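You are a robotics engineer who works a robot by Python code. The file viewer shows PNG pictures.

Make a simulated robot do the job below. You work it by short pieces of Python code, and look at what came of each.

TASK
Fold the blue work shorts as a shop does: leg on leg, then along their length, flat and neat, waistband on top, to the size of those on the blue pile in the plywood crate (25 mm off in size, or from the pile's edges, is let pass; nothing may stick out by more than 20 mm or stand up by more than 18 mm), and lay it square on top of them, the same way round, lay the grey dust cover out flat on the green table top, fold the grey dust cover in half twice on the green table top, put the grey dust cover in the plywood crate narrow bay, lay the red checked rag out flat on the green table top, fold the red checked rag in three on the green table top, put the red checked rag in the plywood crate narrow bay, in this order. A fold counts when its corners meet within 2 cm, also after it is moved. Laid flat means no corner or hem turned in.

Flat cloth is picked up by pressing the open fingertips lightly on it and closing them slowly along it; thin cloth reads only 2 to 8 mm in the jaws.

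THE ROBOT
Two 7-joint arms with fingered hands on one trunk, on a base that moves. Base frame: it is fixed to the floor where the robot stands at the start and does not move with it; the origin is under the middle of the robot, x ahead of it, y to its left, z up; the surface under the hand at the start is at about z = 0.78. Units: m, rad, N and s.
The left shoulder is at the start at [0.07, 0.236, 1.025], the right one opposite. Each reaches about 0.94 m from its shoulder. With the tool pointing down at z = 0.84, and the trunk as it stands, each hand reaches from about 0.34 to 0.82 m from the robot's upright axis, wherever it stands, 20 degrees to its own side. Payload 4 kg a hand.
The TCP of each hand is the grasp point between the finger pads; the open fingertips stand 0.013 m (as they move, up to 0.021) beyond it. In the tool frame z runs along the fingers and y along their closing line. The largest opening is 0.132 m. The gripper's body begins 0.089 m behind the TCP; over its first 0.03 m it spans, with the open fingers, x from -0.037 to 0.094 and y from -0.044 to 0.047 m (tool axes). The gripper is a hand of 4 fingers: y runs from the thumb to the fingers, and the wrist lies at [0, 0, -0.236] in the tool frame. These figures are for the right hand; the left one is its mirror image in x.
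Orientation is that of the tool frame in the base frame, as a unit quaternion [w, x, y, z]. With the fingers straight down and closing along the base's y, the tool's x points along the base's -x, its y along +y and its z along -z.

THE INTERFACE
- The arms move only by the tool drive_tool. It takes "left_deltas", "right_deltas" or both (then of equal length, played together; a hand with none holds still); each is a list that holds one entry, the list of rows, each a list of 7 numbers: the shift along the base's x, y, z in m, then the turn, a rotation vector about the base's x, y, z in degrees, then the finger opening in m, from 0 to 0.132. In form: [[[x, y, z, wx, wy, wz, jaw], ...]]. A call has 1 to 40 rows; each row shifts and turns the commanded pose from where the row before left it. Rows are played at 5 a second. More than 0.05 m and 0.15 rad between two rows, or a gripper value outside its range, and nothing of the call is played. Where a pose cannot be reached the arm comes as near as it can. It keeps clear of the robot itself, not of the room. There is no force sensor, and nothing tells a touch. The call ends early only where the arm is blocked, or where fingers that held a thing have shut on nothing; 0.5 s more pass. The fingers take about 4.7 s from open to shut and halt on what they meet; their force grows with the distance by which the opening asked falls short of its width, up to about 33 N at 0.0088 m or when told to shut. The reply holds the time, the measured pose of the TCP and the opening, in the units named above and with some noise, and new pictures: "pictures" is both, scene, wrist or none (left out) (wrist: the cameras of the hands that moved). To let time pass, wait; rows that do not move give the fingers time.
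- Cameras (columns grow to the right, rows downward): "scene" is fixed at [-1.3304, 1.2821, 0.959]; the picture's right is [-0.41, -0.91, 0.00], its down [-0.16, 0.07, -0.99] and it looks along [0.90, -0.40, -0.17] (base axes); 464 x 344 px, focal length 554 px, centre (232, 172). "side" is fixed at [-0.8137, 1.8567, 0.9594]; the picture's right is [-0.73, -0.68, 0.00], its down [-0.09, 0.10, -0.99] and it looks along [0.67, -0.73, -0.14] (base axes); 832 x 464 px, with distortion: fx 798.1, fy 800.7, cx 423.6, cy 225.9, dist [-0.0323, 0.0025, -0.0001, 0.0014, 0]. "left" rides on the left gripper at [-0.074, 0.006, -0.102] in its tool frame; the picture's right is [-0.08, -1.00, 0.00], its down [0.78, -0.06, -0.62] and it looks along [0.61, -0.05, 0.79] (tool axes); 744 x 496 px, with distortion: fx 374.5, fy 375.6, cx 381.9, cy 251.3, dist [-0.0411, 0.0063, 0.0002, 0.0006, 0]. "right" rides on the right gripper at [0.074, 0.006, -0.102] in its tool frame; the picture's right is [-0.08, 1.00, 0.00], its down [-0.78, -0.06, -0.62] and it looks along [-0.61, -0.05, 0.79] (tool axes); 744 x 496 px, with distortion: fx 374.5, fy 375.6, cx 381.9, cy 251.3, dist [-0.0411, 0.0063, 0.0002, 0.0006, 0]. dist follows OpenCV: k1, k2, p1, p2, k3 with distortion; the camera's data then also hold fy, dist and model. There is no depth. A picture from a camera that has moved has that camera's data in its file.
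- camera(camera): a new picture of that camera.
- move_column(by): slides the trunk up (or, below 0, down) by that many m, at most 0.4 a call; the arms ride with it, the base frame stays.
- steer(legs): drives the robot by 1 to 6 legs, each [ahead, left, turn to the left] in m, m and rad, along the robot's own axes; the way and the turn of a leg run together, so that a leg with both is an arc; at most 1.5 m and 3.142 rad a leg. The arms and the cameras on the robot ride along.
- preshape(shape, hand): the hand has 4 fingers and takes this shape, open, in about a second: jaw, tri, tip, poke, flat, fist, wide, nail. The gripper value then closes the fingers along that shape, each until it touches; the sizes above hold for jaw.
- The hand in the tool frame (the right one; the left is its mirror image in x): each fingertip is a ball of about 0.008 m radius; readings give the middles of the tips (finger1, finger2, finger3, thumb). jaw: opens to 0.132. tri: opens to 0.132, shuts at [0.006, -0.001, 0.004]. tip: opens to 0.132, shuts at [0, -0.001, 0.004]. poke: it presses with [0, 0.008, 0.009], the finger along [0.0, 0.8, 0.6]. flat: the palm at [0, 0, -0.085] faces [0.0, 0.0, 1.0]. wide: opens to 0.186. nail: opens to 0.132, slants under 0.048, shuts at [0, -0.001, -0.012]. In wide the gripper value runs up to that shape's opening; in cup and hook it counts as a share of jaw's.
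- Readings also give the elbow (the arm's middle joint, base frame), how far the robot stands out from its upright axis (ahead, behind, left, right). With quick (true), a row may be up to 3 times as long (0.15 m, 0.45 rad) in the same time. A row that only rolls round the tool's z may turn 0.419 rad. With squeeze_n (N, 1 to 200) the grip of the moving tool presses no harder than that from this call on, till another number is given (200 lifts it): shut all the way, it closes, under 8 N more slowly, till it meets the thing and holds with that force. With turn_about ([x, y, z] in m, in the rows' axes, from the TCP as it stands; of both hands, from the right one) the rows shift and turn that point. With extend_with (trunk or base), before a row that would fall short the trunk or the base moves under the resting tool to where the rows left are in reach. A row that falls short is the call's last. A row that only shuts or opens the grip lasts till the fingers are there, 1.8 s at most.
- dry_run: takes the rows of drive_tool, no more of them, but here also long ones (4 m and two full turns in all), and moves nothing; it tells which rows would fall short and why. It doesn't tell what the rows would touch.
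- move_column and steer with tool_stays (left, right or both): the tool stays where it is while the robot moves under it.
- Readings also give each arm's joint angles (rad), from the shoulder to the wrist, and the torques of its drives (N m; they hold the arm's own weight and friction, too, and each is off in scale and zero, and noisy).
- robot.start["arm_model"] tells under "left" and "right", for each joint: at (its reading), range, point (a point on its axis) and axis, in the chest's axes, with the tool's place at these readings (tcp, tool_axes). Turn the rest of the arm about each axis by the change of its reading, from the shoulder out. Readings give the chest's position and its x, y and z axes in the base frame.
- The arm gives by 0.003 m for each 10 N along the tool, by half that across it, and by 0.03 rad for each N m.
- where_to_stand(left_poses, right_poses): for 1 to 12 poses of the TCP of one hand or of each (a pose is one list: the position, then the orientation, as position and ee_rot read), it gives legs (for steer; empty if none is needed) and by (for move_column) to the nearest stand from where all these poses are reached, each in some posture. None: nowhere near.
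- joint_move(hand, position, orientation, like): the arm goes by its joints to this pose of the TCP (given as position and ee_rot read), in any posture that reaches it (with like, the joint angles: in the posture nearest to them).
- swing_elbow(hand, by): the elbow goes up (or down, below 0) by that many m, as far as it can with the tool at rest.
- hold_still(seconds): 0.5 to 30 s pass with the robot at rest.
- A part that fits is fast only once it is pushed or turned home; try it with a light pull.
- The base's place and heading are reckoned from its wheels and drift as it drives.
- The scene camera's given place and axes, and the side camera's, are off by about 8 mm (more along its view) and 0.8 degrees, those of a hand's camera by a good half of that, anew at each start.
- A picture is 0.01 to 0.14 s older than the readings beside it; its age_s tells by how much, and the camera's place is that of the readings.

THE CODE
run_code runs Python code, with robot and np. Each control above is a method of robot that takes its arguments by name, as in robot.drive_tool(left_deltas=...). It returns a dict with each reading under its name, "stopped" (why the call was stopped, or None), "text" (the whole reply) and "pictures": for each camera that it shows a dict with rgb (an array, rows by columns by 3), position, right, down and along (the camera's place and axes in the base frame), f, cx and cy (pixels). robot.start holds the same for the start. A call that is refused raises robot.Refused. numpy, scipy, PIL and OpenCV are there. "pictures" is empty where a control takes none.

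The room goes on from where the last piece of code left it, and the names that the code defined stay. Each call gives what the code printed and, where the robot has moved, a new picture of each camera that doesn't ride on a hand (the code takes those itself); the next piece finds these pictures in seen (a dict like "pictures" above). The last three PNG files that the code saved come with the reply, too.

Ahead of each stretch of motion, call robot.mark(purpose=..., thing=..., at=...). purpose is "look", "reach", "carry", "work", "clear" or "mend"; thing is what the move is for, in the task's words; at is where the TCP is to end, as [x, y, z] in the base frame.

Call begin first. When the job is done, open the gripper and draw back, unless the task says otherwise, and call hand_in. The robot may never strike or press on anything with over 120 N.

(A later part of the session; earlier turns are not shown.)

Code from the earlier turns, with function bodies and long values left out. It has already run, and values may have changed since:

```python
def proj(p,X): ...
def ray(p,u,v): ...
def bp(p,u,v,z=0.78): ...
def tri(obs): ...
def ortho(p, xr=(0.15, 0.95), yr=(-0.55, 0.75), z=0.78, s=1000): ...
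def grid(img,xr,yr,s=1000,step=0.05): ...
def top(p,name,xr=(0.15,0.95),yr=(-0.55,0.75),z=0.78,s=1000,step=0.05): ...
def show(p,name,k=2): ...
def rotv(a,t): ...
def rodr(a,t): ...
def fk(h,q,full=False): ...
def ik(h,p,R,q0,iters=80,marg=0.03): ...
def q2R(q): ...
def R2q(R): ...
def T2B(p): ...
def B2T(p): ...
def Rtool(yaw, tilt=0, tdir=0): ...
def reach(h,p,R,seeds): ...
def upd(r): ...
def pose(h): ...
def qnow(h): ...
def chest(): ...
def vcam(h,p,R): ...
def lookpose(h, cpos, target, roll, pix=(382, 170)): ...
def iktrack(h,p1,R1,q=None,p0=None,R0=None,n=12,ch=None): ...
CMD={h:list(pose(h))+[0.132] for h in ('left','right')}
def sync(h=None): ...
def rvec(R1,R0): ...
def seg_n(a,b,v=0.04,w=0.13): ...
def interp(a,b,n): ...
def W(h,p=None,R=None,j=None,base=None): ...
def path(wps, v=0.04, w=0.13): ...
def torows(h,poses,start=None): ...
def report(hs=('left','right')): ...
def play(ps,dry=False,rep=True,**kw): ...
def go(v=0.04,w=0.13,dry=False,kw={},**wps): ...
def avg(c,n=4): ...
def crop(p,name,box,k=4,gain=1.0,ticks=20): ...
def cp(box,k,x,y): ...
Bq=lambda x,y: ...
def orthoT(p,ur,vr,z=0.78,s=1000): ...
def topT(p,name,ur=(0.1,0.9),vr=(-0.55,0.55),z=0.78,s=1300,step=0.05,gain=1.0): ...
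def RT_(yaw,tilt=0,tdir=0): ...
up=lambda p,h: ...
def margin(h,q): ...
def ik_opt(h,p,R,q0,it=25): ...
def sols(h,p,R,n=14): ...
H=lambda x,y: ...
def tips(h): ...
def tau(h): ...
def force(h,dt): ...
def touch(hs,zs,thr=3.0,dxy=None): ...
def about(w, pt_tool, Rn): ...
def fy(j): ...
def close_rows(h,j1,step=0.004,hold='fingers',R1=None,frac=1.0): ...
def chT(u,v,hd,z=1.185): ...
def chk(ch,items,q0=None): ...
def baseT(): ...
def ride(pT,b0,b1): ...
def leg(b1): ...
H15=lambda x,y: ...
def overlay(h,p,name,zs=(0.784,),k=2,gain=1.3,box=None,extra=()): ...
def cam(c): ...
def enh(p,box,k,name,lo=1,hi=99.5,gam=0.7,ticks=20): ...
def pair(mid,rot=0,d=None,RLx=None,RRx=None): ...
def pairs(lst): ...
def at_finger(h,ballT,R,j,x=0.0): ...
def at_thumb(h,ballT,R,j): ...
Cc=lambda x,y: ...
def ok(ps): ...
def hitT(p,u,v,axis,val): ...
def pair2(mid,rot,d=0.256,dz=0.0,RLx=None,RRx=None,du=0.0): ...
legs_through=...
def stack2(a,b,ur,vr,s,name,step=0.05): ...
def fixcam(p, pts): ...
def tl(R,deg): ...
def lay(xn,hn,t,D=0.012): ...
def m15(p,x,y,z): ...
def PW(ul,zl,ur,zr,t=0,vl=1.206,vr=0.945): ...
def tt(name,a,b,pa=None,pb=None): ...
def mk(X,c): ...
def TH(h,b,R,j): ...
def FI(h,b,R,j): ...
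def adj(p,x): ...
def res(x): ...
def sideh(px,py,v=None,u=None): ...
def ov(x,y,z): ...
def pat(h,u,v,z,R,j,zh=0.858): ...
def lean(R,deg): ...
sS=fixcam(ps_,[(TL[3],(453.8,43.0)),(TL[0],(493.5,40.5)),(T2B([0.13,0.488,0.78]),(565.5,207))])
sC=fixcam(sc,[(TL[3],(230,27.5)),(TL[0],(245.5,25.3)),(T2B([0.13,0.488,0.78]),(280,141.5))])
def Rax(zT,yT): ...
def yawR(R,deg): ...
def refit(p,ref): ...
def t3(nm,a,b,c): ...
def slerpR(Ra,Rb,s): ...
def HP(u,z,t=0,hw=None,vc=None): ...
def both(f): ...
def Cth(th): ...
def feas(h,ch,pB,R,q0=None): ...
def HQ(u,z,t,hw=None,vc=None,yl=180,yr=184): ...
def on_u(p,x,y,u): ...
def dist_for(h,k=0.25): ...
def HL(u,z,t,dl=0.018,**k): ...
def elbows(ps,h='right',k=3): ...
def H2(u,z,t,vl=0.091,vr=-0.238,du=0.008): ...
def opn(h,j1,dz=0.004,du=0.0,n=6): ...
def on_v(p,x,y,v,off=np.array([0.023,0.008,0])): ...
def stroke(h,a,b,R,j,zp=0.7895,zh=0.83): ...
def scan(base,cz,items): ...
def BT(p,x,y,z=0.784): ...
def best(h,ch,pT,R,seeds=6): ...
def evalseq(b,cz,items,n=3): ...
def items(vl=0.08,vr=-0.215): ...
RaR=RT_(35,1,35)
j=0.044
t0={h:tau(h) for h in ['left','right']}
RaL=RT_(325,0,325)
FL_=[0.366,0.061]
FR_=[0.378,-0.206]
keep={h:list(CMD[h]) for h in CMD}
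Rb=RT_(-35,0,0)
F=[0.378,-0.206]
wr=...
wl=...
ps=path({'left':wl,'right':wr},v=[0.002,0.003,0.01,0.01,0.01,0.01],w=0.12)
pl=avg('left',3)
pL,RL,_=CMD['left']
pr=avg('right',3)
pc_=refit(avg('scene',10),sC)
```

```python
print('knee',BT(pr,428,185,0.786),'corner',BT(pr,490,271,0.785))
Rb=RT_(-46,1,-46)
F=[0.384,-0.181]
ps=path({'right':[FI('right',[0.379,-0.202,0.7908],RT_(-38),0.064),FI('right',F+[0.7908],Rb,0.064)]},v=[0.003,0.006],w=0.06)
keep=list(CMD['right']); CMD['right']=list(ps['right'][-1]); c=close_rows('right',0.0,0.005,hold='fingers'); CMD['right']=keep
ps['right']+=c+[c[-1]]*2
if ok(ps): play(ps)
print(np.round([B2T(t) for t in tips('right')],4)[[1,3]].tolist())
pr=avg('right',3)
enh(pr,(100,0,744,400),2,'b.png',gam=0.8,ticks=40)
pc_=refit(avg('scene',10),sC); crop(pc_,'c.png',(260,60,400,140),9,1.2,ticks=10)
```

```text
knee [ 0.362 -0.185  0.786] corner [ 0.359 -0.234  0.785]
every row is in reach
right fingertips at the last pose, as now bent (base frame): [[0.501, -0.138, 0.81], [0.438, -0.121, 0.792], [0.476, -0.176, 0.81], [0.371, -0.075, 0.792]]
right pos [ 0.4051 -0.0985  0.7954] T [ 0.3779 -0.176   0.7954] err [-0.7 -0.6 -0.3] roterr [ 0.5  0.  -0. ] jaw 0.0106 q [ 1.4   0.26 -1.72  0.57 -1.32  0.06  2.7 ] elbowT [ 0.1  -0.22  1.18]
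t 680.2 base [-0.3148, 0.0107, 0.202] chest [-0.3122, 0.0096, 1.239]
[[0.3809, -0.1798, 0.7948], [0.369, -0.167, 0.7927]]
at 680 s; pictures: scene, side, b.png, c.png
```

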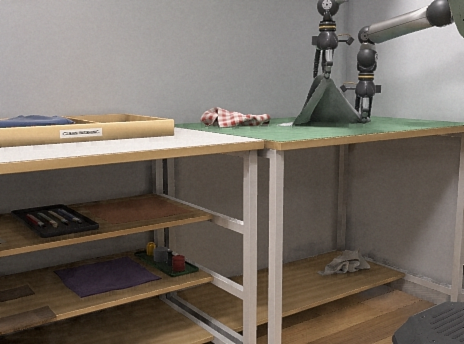

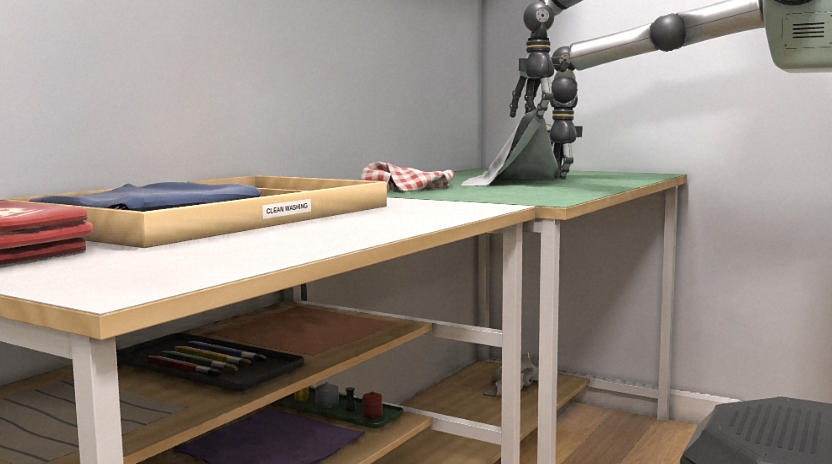

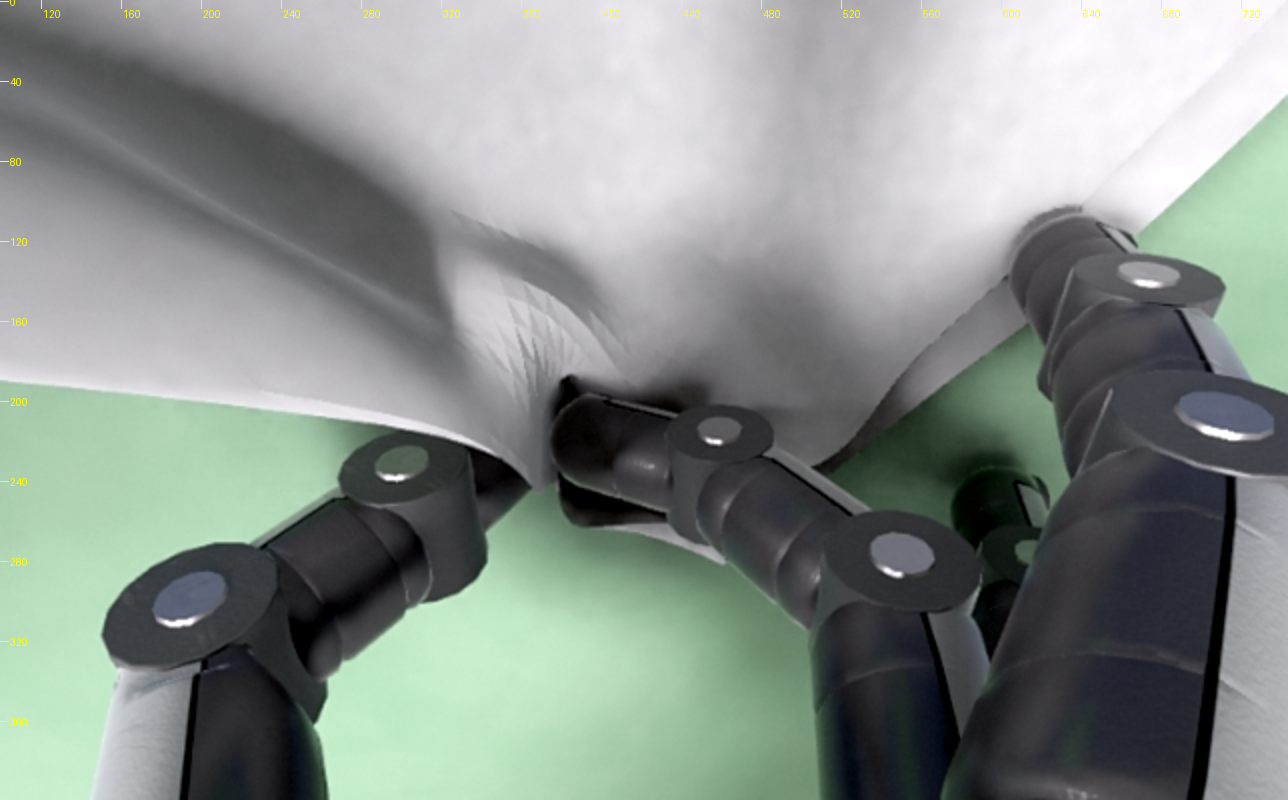

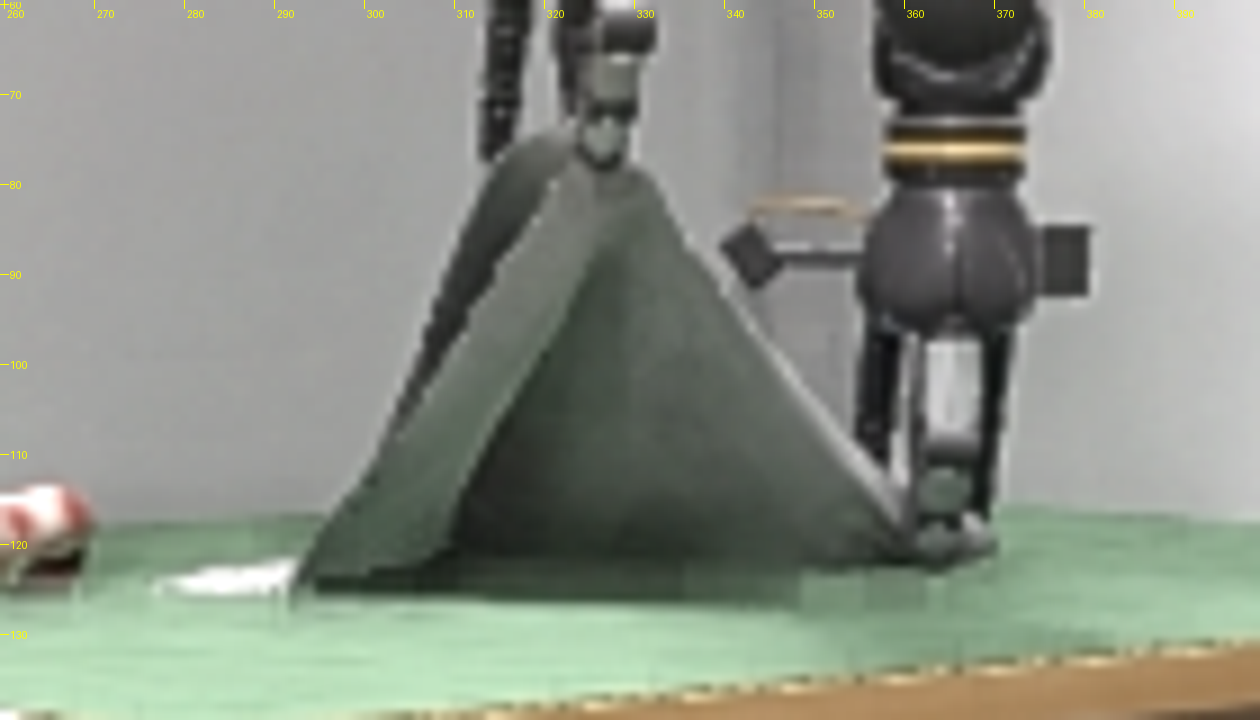

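```python
robot.mark(purpose='work',thing='grey dust cover',at=list(map(float,T2B([0.27,-0.14,0.98]))))
RL=RT_(325); 
ps=path({'left':[(T2B([0.362,0.072,0.962]),RL,0.0),(T2B([0.35,0.10,0.965]),RL,0.0),(T2B([0.27,0.135,0.98]),RL,0.0)],
         'right':[(T2B([0.377,-0.176,0.83]),RT_(-35),0.0),(T2B([0.36,-0.17,0.895]),RT_(-15),0.0),(T2B([0.27,-0.145,0.98]),RT_(5),0.0)]},v=[0.01,0.016,0.02],w=0.1)
print(len(ps['left']),elbows(ps))
if elbows(ps).min()>-0.44 and ok(ps): play(ps)
pl=avg('left',2); pr=avg('right',2)
enh(pl,(0,0,744,496),1,'a.png',gam=0.8,ticks=40); enh(pr,(0,0,744,496),1,'b.png',gam=0.8,ticks=40)
pc_=refit(avg('scene',6),sC); crop(pc_,'c.png',(270,40,430,150),8,1.2,ticks=10)
```

```text
16 [-0.228 -0.248 -0.263 -0.294 -0.312 -0.317]
every row is in reach
left fingertips at the last pose, as now bent (base frame): [[0.298, 0.133, 0.977], [0.24, 0.184, 0.979], [0.316, 0.176, 0.977], [0.224, 0.191, 0.978]]
right fingertips at the last pose, as now bent (base frame): [[0.359, -0.046, 0.976], [0.297, -0.088, 0.979], [0.373, -0.09, 0.976], [0.279, -0.093, 0.978]]
left pos [0.2354 0.1857 0.9811] T [0.2672 0.136  0.9811] err [-2.9  0.4  1.1] roterr [-0.2  0.  -0.1] jaw 0.0076 q [ 1.97  0.22 -2.03  1.48 -1.24  0.42  2.2 ] elbowT [0.08 0.36 1.36]
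right pos [ 0.292  -0.0896  0.9802] T [ 0.2688 -0.1451  0.9802] err [-1.2 -0.3  0.2] roterr [-0.   0.3 -0. ] jaw 0.0097 q [ 2.    0.56 -2.08  1.59 -1.29  0.36  2.47] elbowT [ 0.05 -0.32  1.35]
t 684.7 base [-0.3148, 0.0107, 0.2] chest [-0.3129, 0.0099, 1.2391]
at 685 s; pictures: scene, side, a.png, b.png, c.png
```

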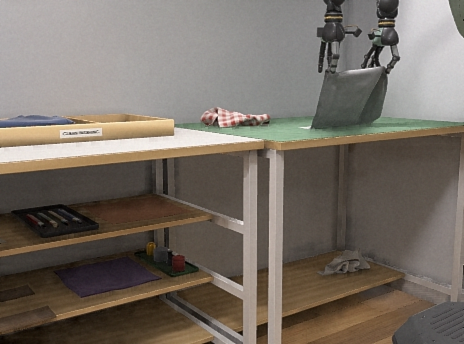

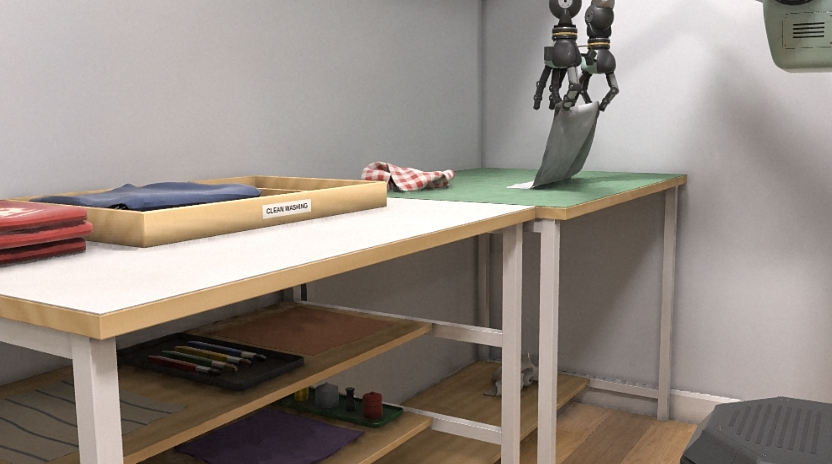

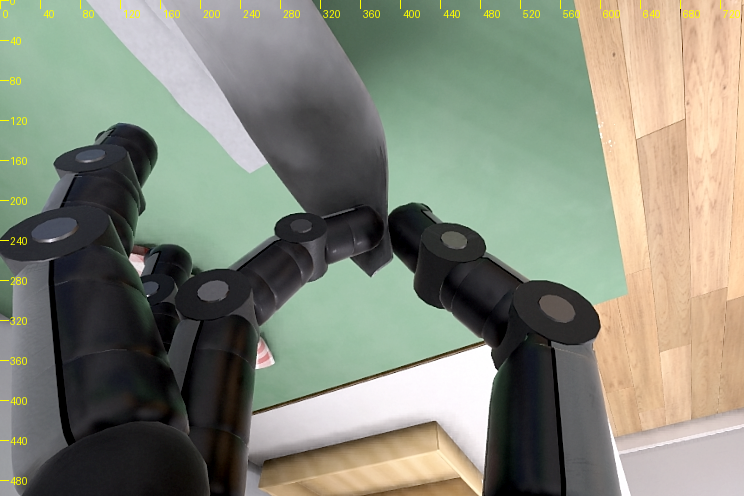

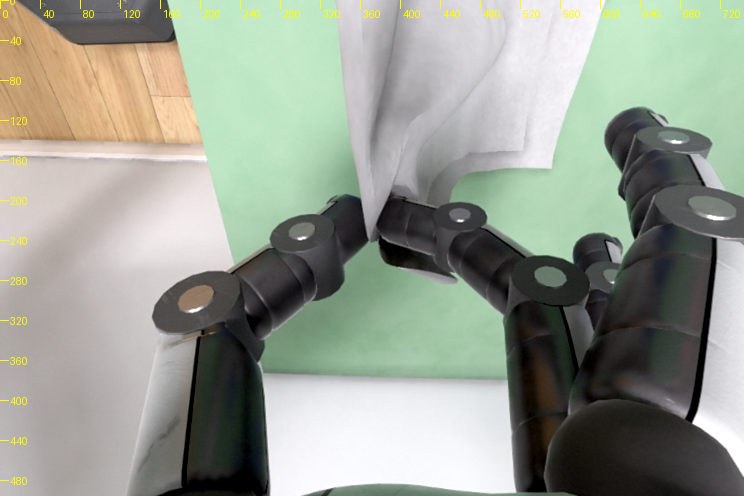

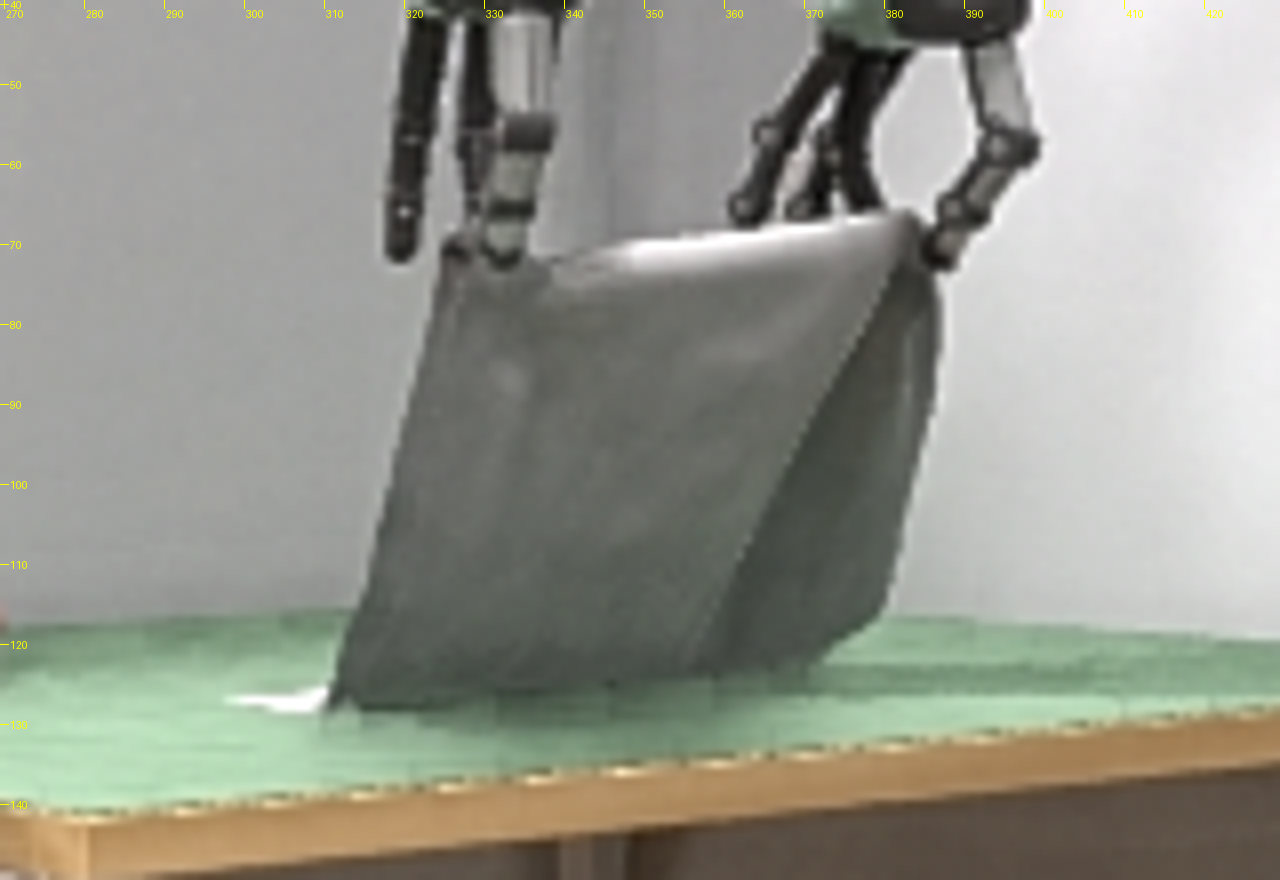

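```python
robot.mark(purpose='work',thing='grey dust cover',at=list(map(float,T2B([0.08,-0.06,1.08]))))
ps=path({'left':[(T2B([0.19,0.175,1.07]),RL,0.0),(T2B([0.085,0.222,1.085]),RL,0.0),(T2B([0.08,0.224,1.02]),RL,0.0)],
         'right':[(T2B([0.18,-0.108,1.07]),RT_(10),0.0),(T2B([0.075,-0.062,1.085]),RT_(10),0.0),(T2B([0.07,-0.06,1.02]),RT_(10),0.0)]},v=[0.02,0.016,0.014],w=0.1)
n=len(ps['left']); print(n,elbows(ps))
if elbows(ps).min()>-0.44 and ok(ps): play(ps)
pl=avg('left',2); pr=avg('right',2)
enh(pl,(0,0,744,496),1,'a.png',gam=0.8,ticks=40); enh(pr,(0,0,744,496),1,'b.png',gam=0.8,ticks=40)
pc_=refit(avg('scene',6),sC); crop(pc_,'c.png',(320,30,464,190),7,1.2,ticks=10)
```

```text
20 [-0.324 -0.328 -0.333 -0.335 -0.348 -0.352 -0.353]
right hand would fall short: row 15, 16, 17, 18, 19, 20 (row 15: joint 5, 7 at its end (1 is at the shoulder); short by 0.004 m and 0.0 rad; the last pose is in reach with the trunk moved by -0.1 m; with extend_with the robot looks for a place from which the rows are in reach)
left fingertips at the last pose, as now bent (base frame): [[0.094, 0.184, 1.018], [0.036, 0.234, 1.02], [0.112, 0.226, 1.018], [0.021, 0.241, 1.019]]
right fingertips at the last pose, as now bent (base frame): [[0.143, 0.004, 1.016], [0.084, -0.043, 1.019], [0.16, -0.038, 1.016], [0.067, -0.05, 1.019]]
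at 685 s; pictures: scene, side, a.png, b.png, c.png
```

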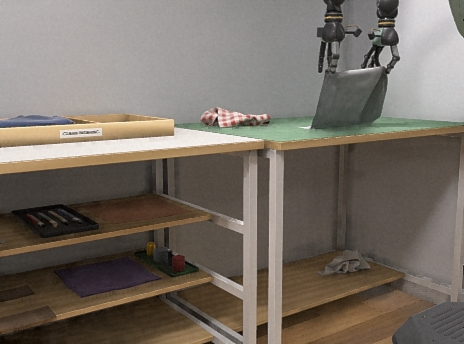

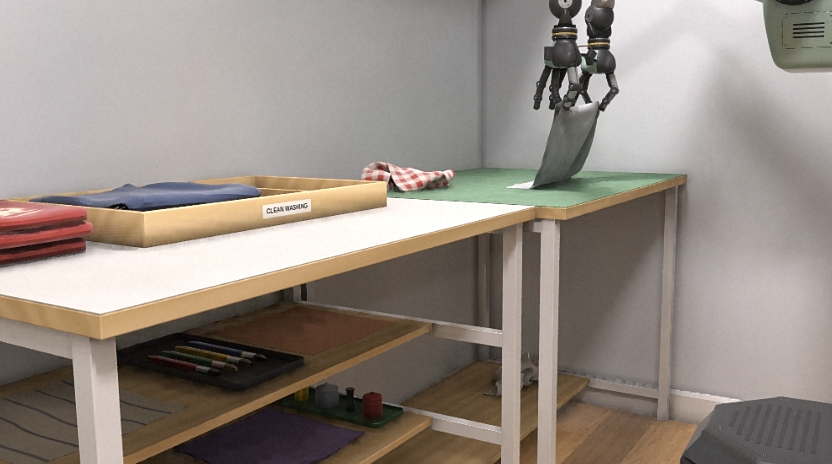

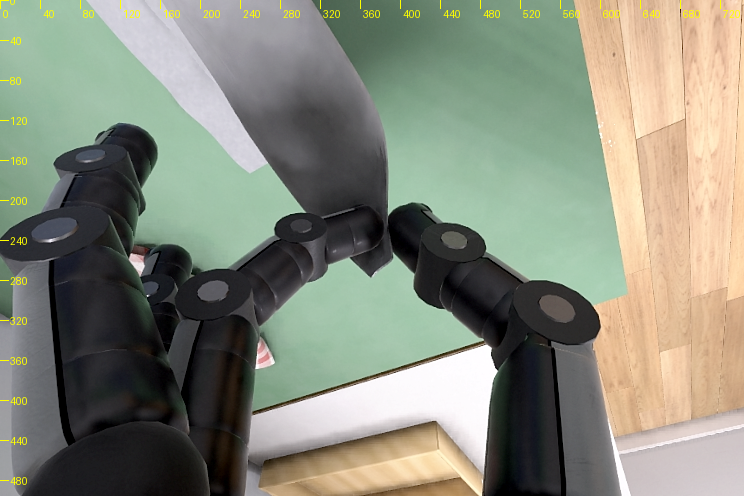

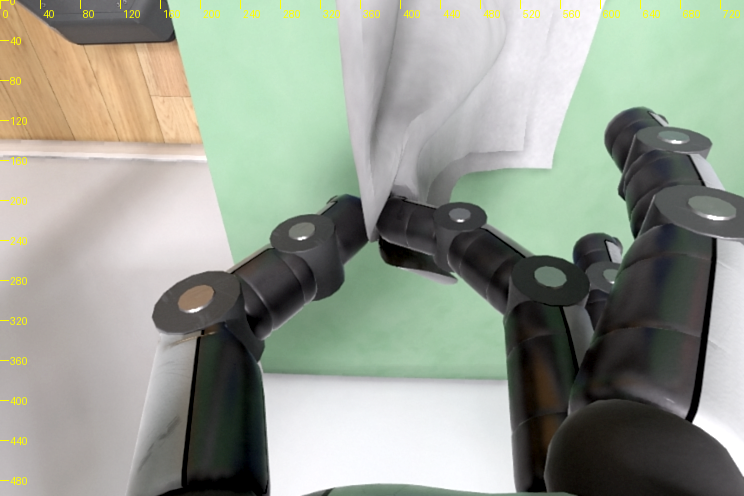

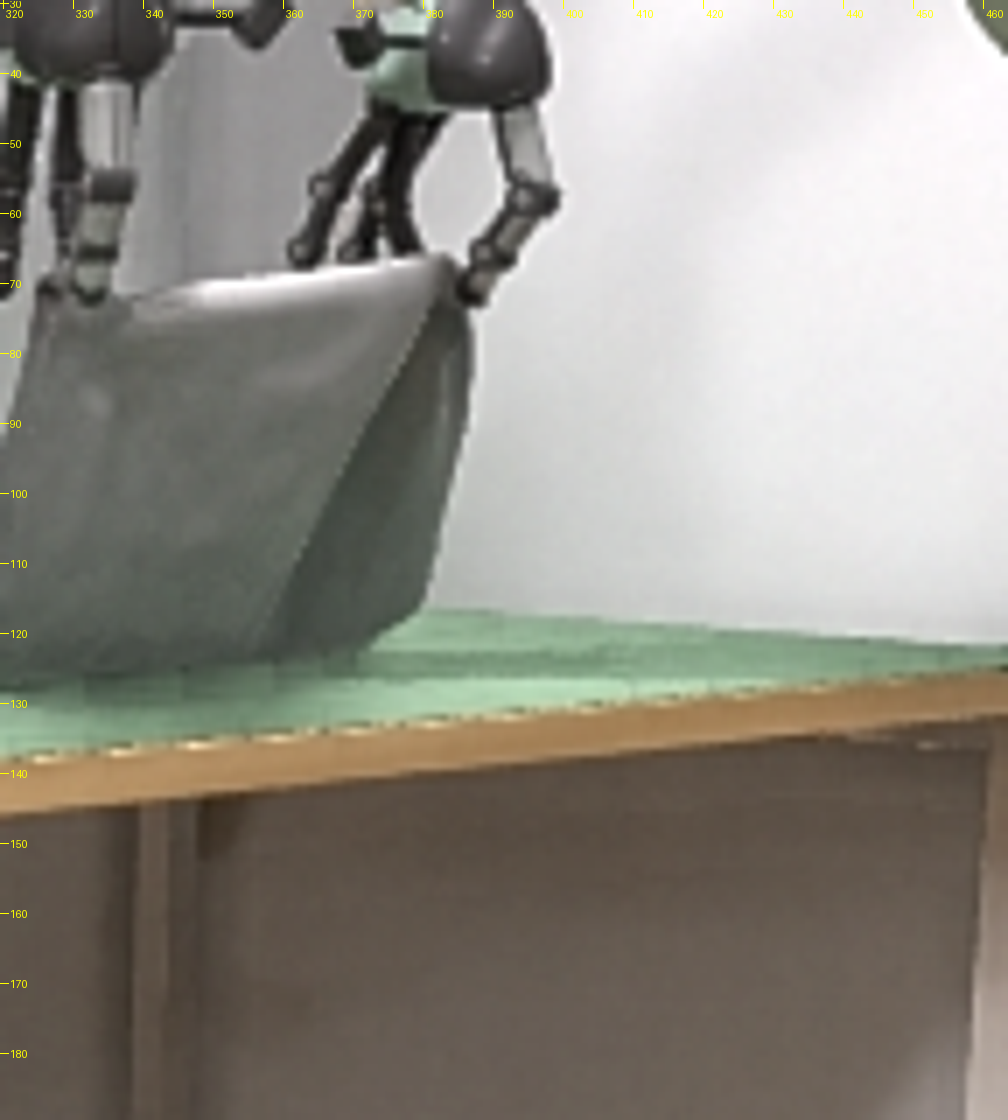

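```python
ps=path({'left':[(T2B([0.19,0.175,1.07]),RL,0.0),(T2B([0.095,0.222,1.085]),RL,0.0),(T2B([0.09,0.224,1.03]),RL,0.0)],
         'right':[(T2B([0.18,-0.108,1.07]),RT_(18),0.0),(T2B([0.087,-0.062,1.085]),RT_(28),0.0),(T2B([0.082,-0.06,1.03]),RT_(28),0.0)]},v=[0.02,0.016,0.014],w=0.1)
n=len(ps['left']); print(n,elbows(ps))
if elbows(ps).min()>-0.44 and ok(ps): play(ps)
pl=avg('left',2); pr=avg('right',2)
enh(pl,(0,0,744,496),1,'a.png',gam=0.8,ticks=40); enh(pr,(0,0,744,496),1,'b.png',gam=0.8,ticks=40)
pc_=refit(avg('scene',6),sC); crop(pc_,'c.png',(320,30,464,190),7,1.2,ticks=10)
```

```text
18 [-0.324 -0.327 -0.329 -0.329 -0.327 -0.324 -0.324]
every row is in reach
left fingertips at the last pose, as now bent (base frame): [[0.104, 0.185, 1.027], [0.046, 0.236, 1.029], [0.122, 0.228, 1.027], [0.031, 0.242, 1.028]]
right fingertips at the last pose, as now bent (base frame): [[0.136, 0.023, 1.026], [0.095, -0.04, 1.028], [0.166, -0.012, 1.026], [0.081, -0.052, 1.028]]
left pos [0.0421 0.2379 1.0305] T [0.0879 0.225  1.0305] err [-2.3  0.6  0.5] roterr [-0.1  0.1  0. ] jaw 0.0076 q [ 2.3   0.63 -2.04  2.3  -1.18  0.42  2.58] elbowT [-0.01  0.49  1.42]
right pos [ 0.0917 -0.0432  1.0302] T [ 0.0815 -0.0603  1.0302] err [-0.5 -0.4  0.2] roterr [-0.1  0.3  0.1] jaw 0.0074 q [ 2.25  0.58 -1.97  2.3  -1.19  0.42  2.76] elbowT [ 0.01 -0.33  1.42]
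t 689.5 base [-0.3148, 0.0107, 0.2] chest [-0.3147, 0.0104, 1.2384]
at 690 s; pictures: scene, side, a.png, b.png, c.png
```

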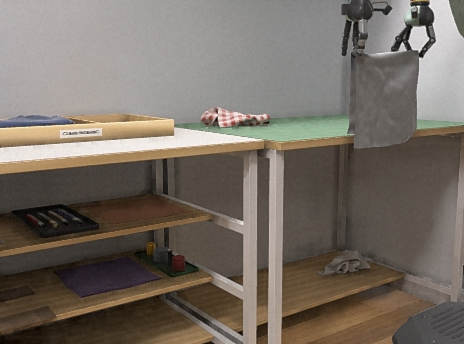

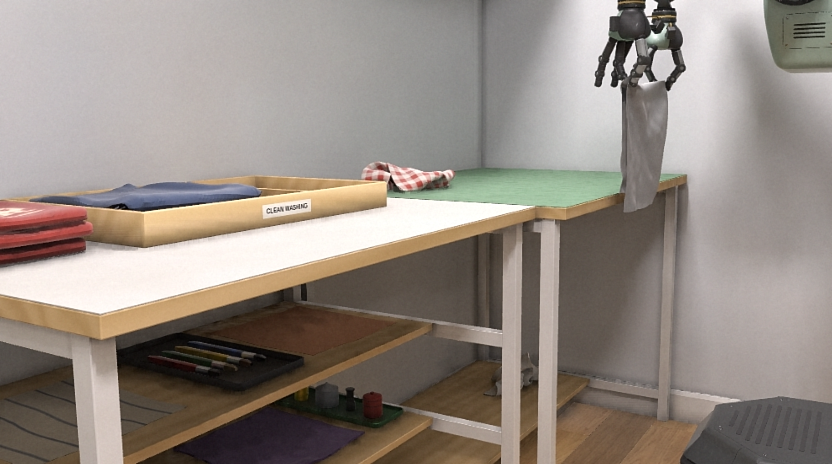

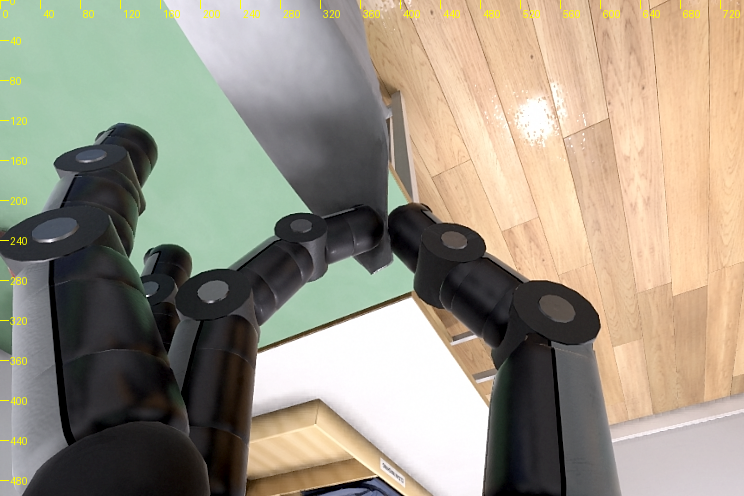

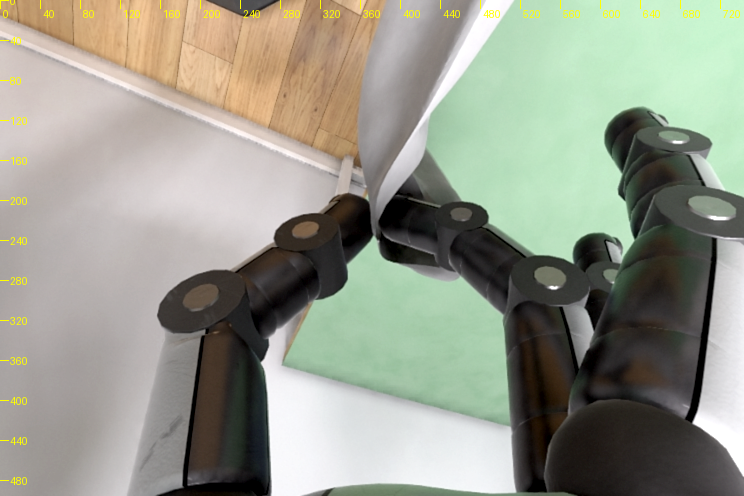

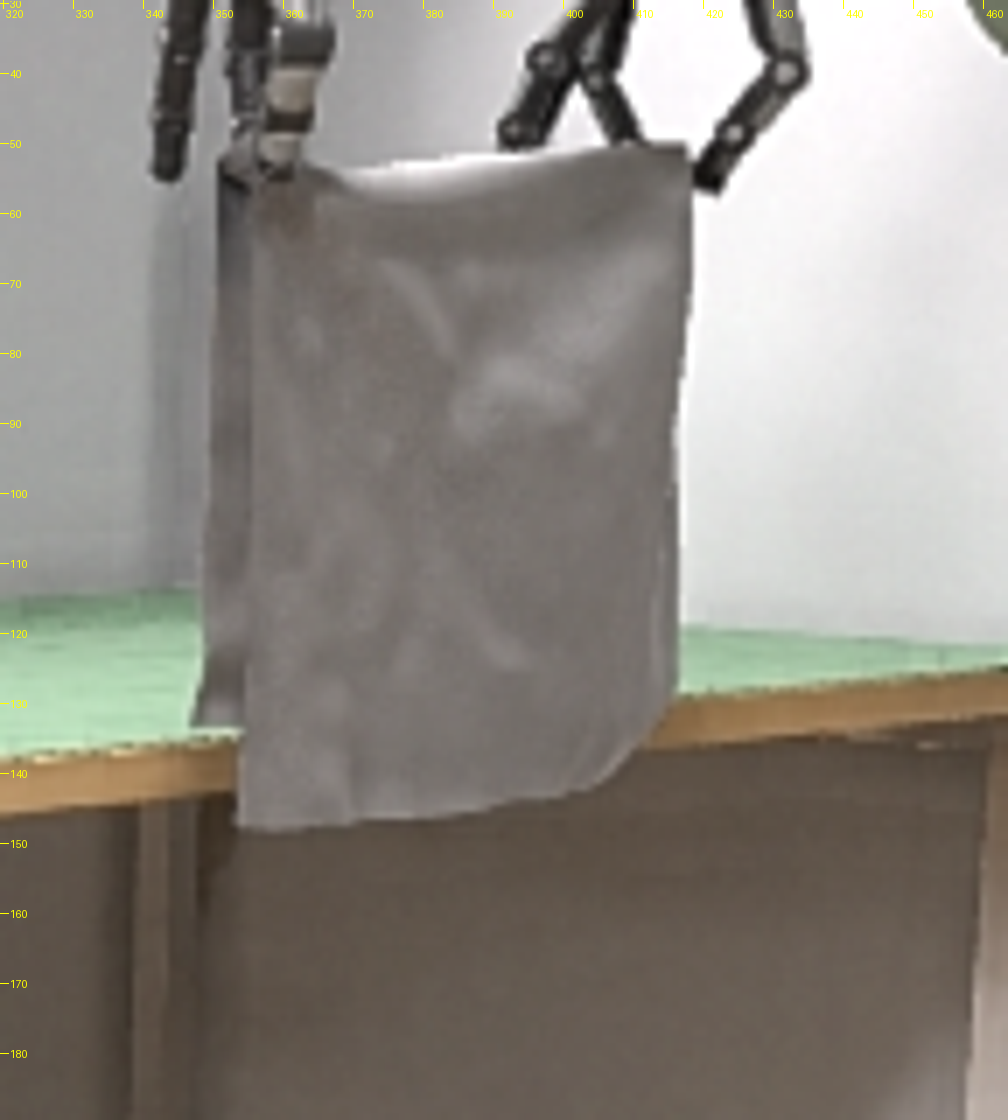

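```python
ps_=refit(avg('side',8),sS); enh(ps_,(580,50,720,230),6,'a.png',gam=0.8,ticks=10)
pr=avg('right',4); enh(pr,(300,0,560,320),4,'b.png',gam=0.7,ticks=20)
pc_=refit(avg('scene',10),sC); enh(pc_,(335,40,440,160),9,'c.png',gam=1.0,ticks=10)
```

```text
at 690 s; pictures: a.png, b.png, c.png
```

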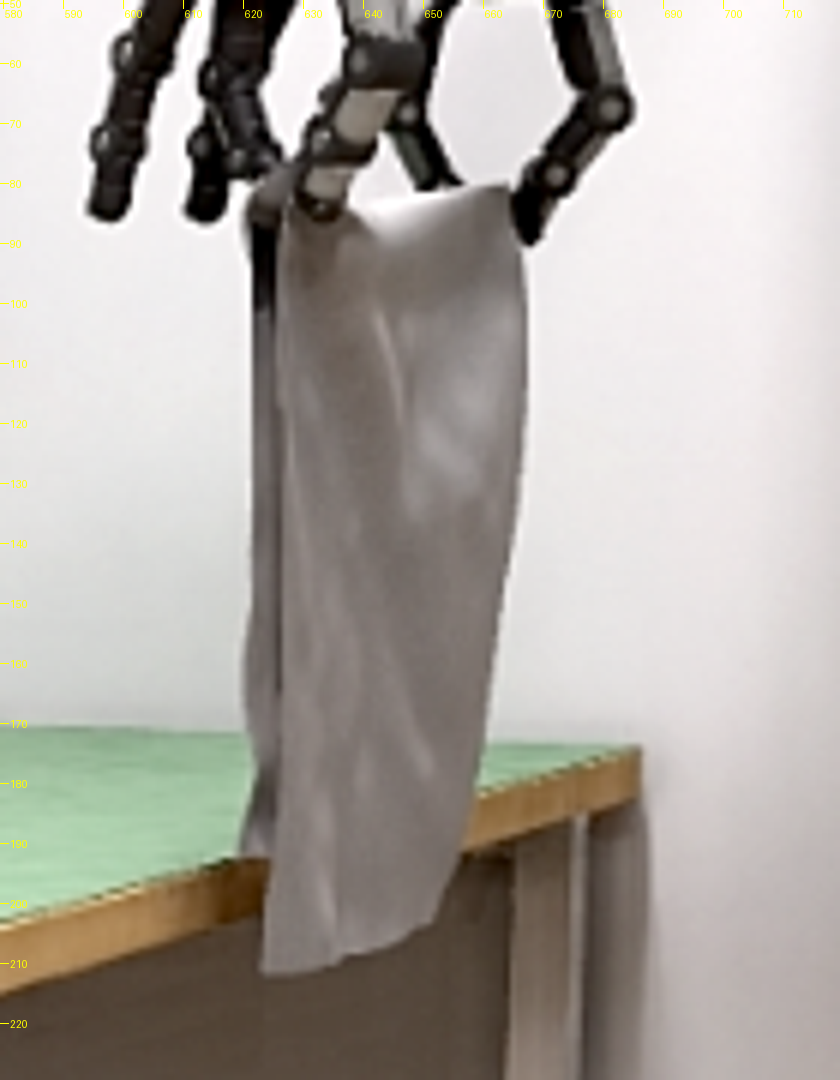

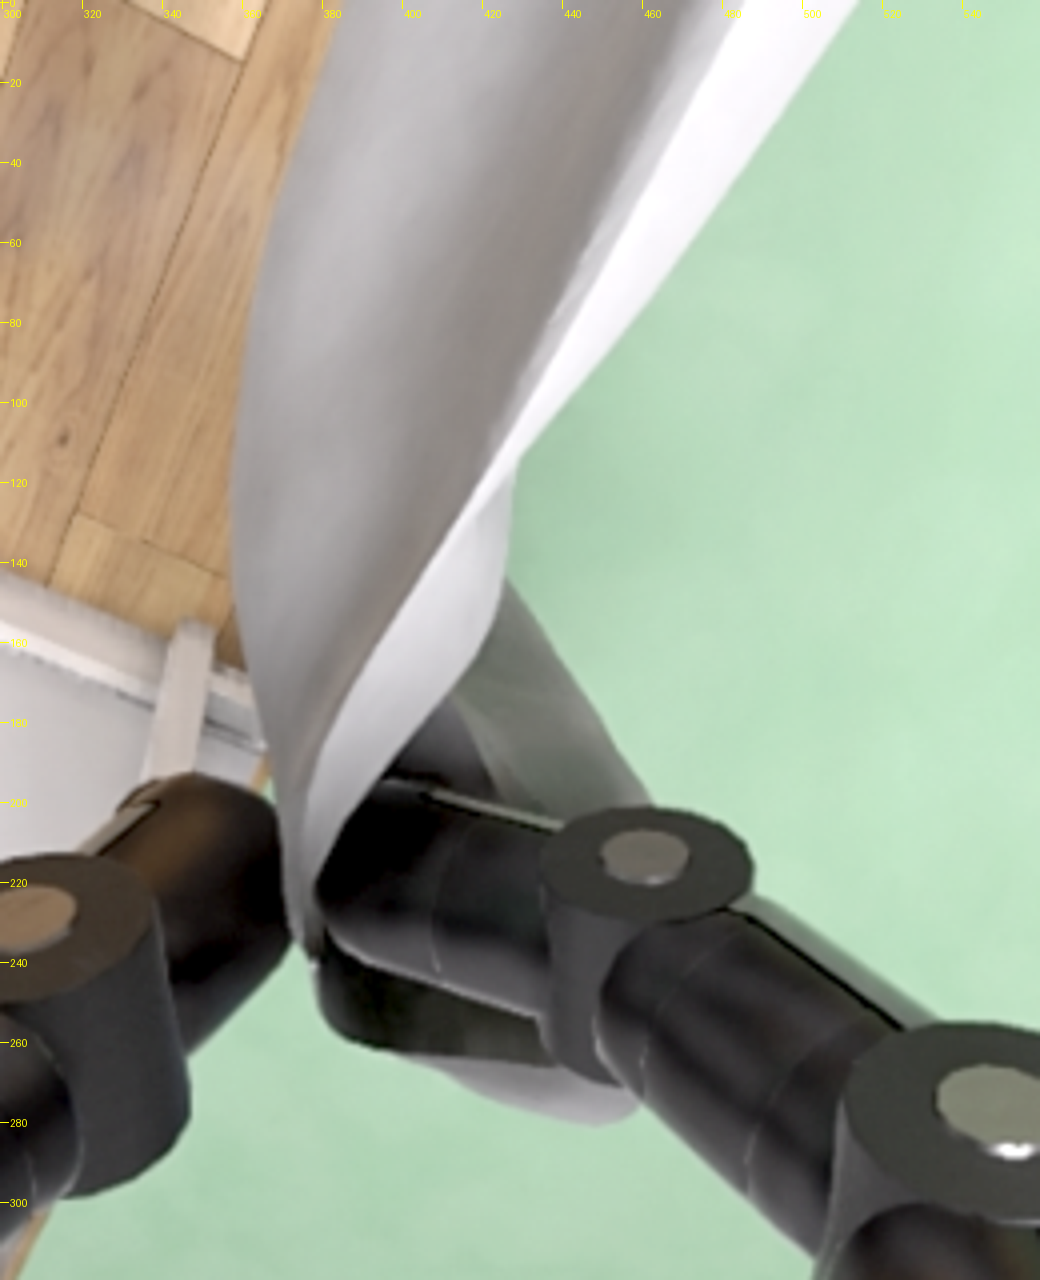

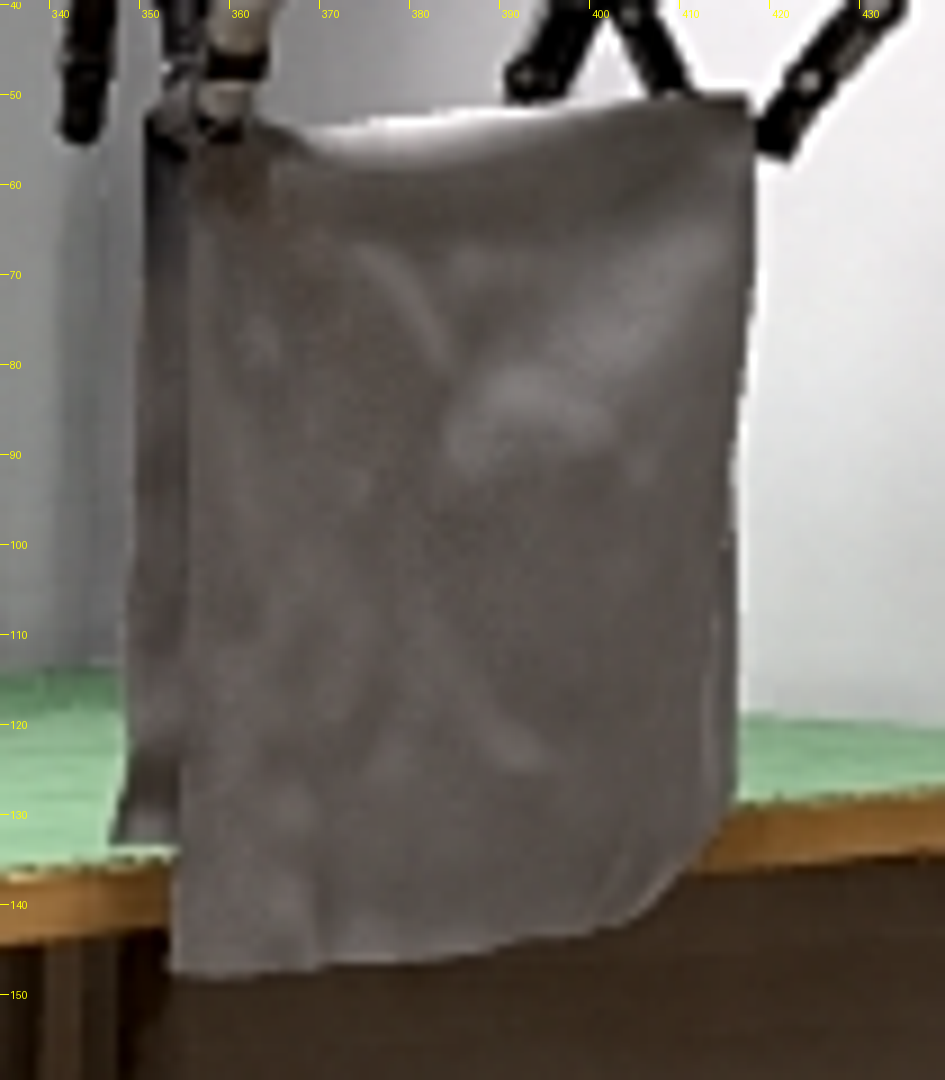

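```python
robot.mark(purpose='mend',thing='grey dust cover',at=list(map(float,T2B([0.05,-0.06,0.99]))))
r=upd(robot.steer(legs=legs_through([(-0.50,0.07,0)]))); print(r.get('stopped'),baseT()); sync(); CMD['left'][2]=0.0; CMD['right'][2]=0.0
ps=path({'left':[(T2B([0.068,0.224,0.985]),RL,0.0)],'right':[(T2B([0.06,-0.06,0.985]),RT_(-35),0.0)]},v=0.015,w=0.09)
n=len(ps['left']); print(n,elbows(ps))
if elbows(ps).min()>-0.44 and ok(ps): play(ps)
ps_=refit(avg('side',6),sS); enh(ps_,(580,70,720,250),6,'a.png',gam=0.8,ticks=10)
pr=avg('right',3); enh(pr,(200,0,640,360),3,'b.png',gam=0.7,ticks=20)
pc_=refit(avg('scene',8),sC); enh(pc_,(335,50,455,175),8,'c.png',gam=1.0,ticks=10)
```

```text
None (np.float64(-0.5023634975556923), np.float64(0.06927919112989077), np.float64(-0.13726469024788557))
13 [-0.321 -0.325 -0.307 -0.269 -0.25 ]
right hand would fall short: row 8, 9, 10, 11, 12, 13 (row 8: joint 5, 7 at its end (1 is at the shoulder); short by 0.009 m and 0.07 rad; another posture of the arm reaches the last pose; with extend_with the robot looks for a place from which the rows are in reach)
left fingertips at the last pose, as now bent (base frame): [[0.085, 0.18, 0.981], [0.027, 0.231, 0.983], [0.103, 0.223, 0.981], [0.012, 0.238, 0.982]]
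right fingertips at the last pose, as now bent (base frame): [[0.15, -0.057, 0.981], [0.076, -0.049, 0.983], [0.133, -0.099, 0.981], [0.06, -0.042, 0.982]]
at 695 s; pictures: scene, side, a.png, b.png, c.png
```

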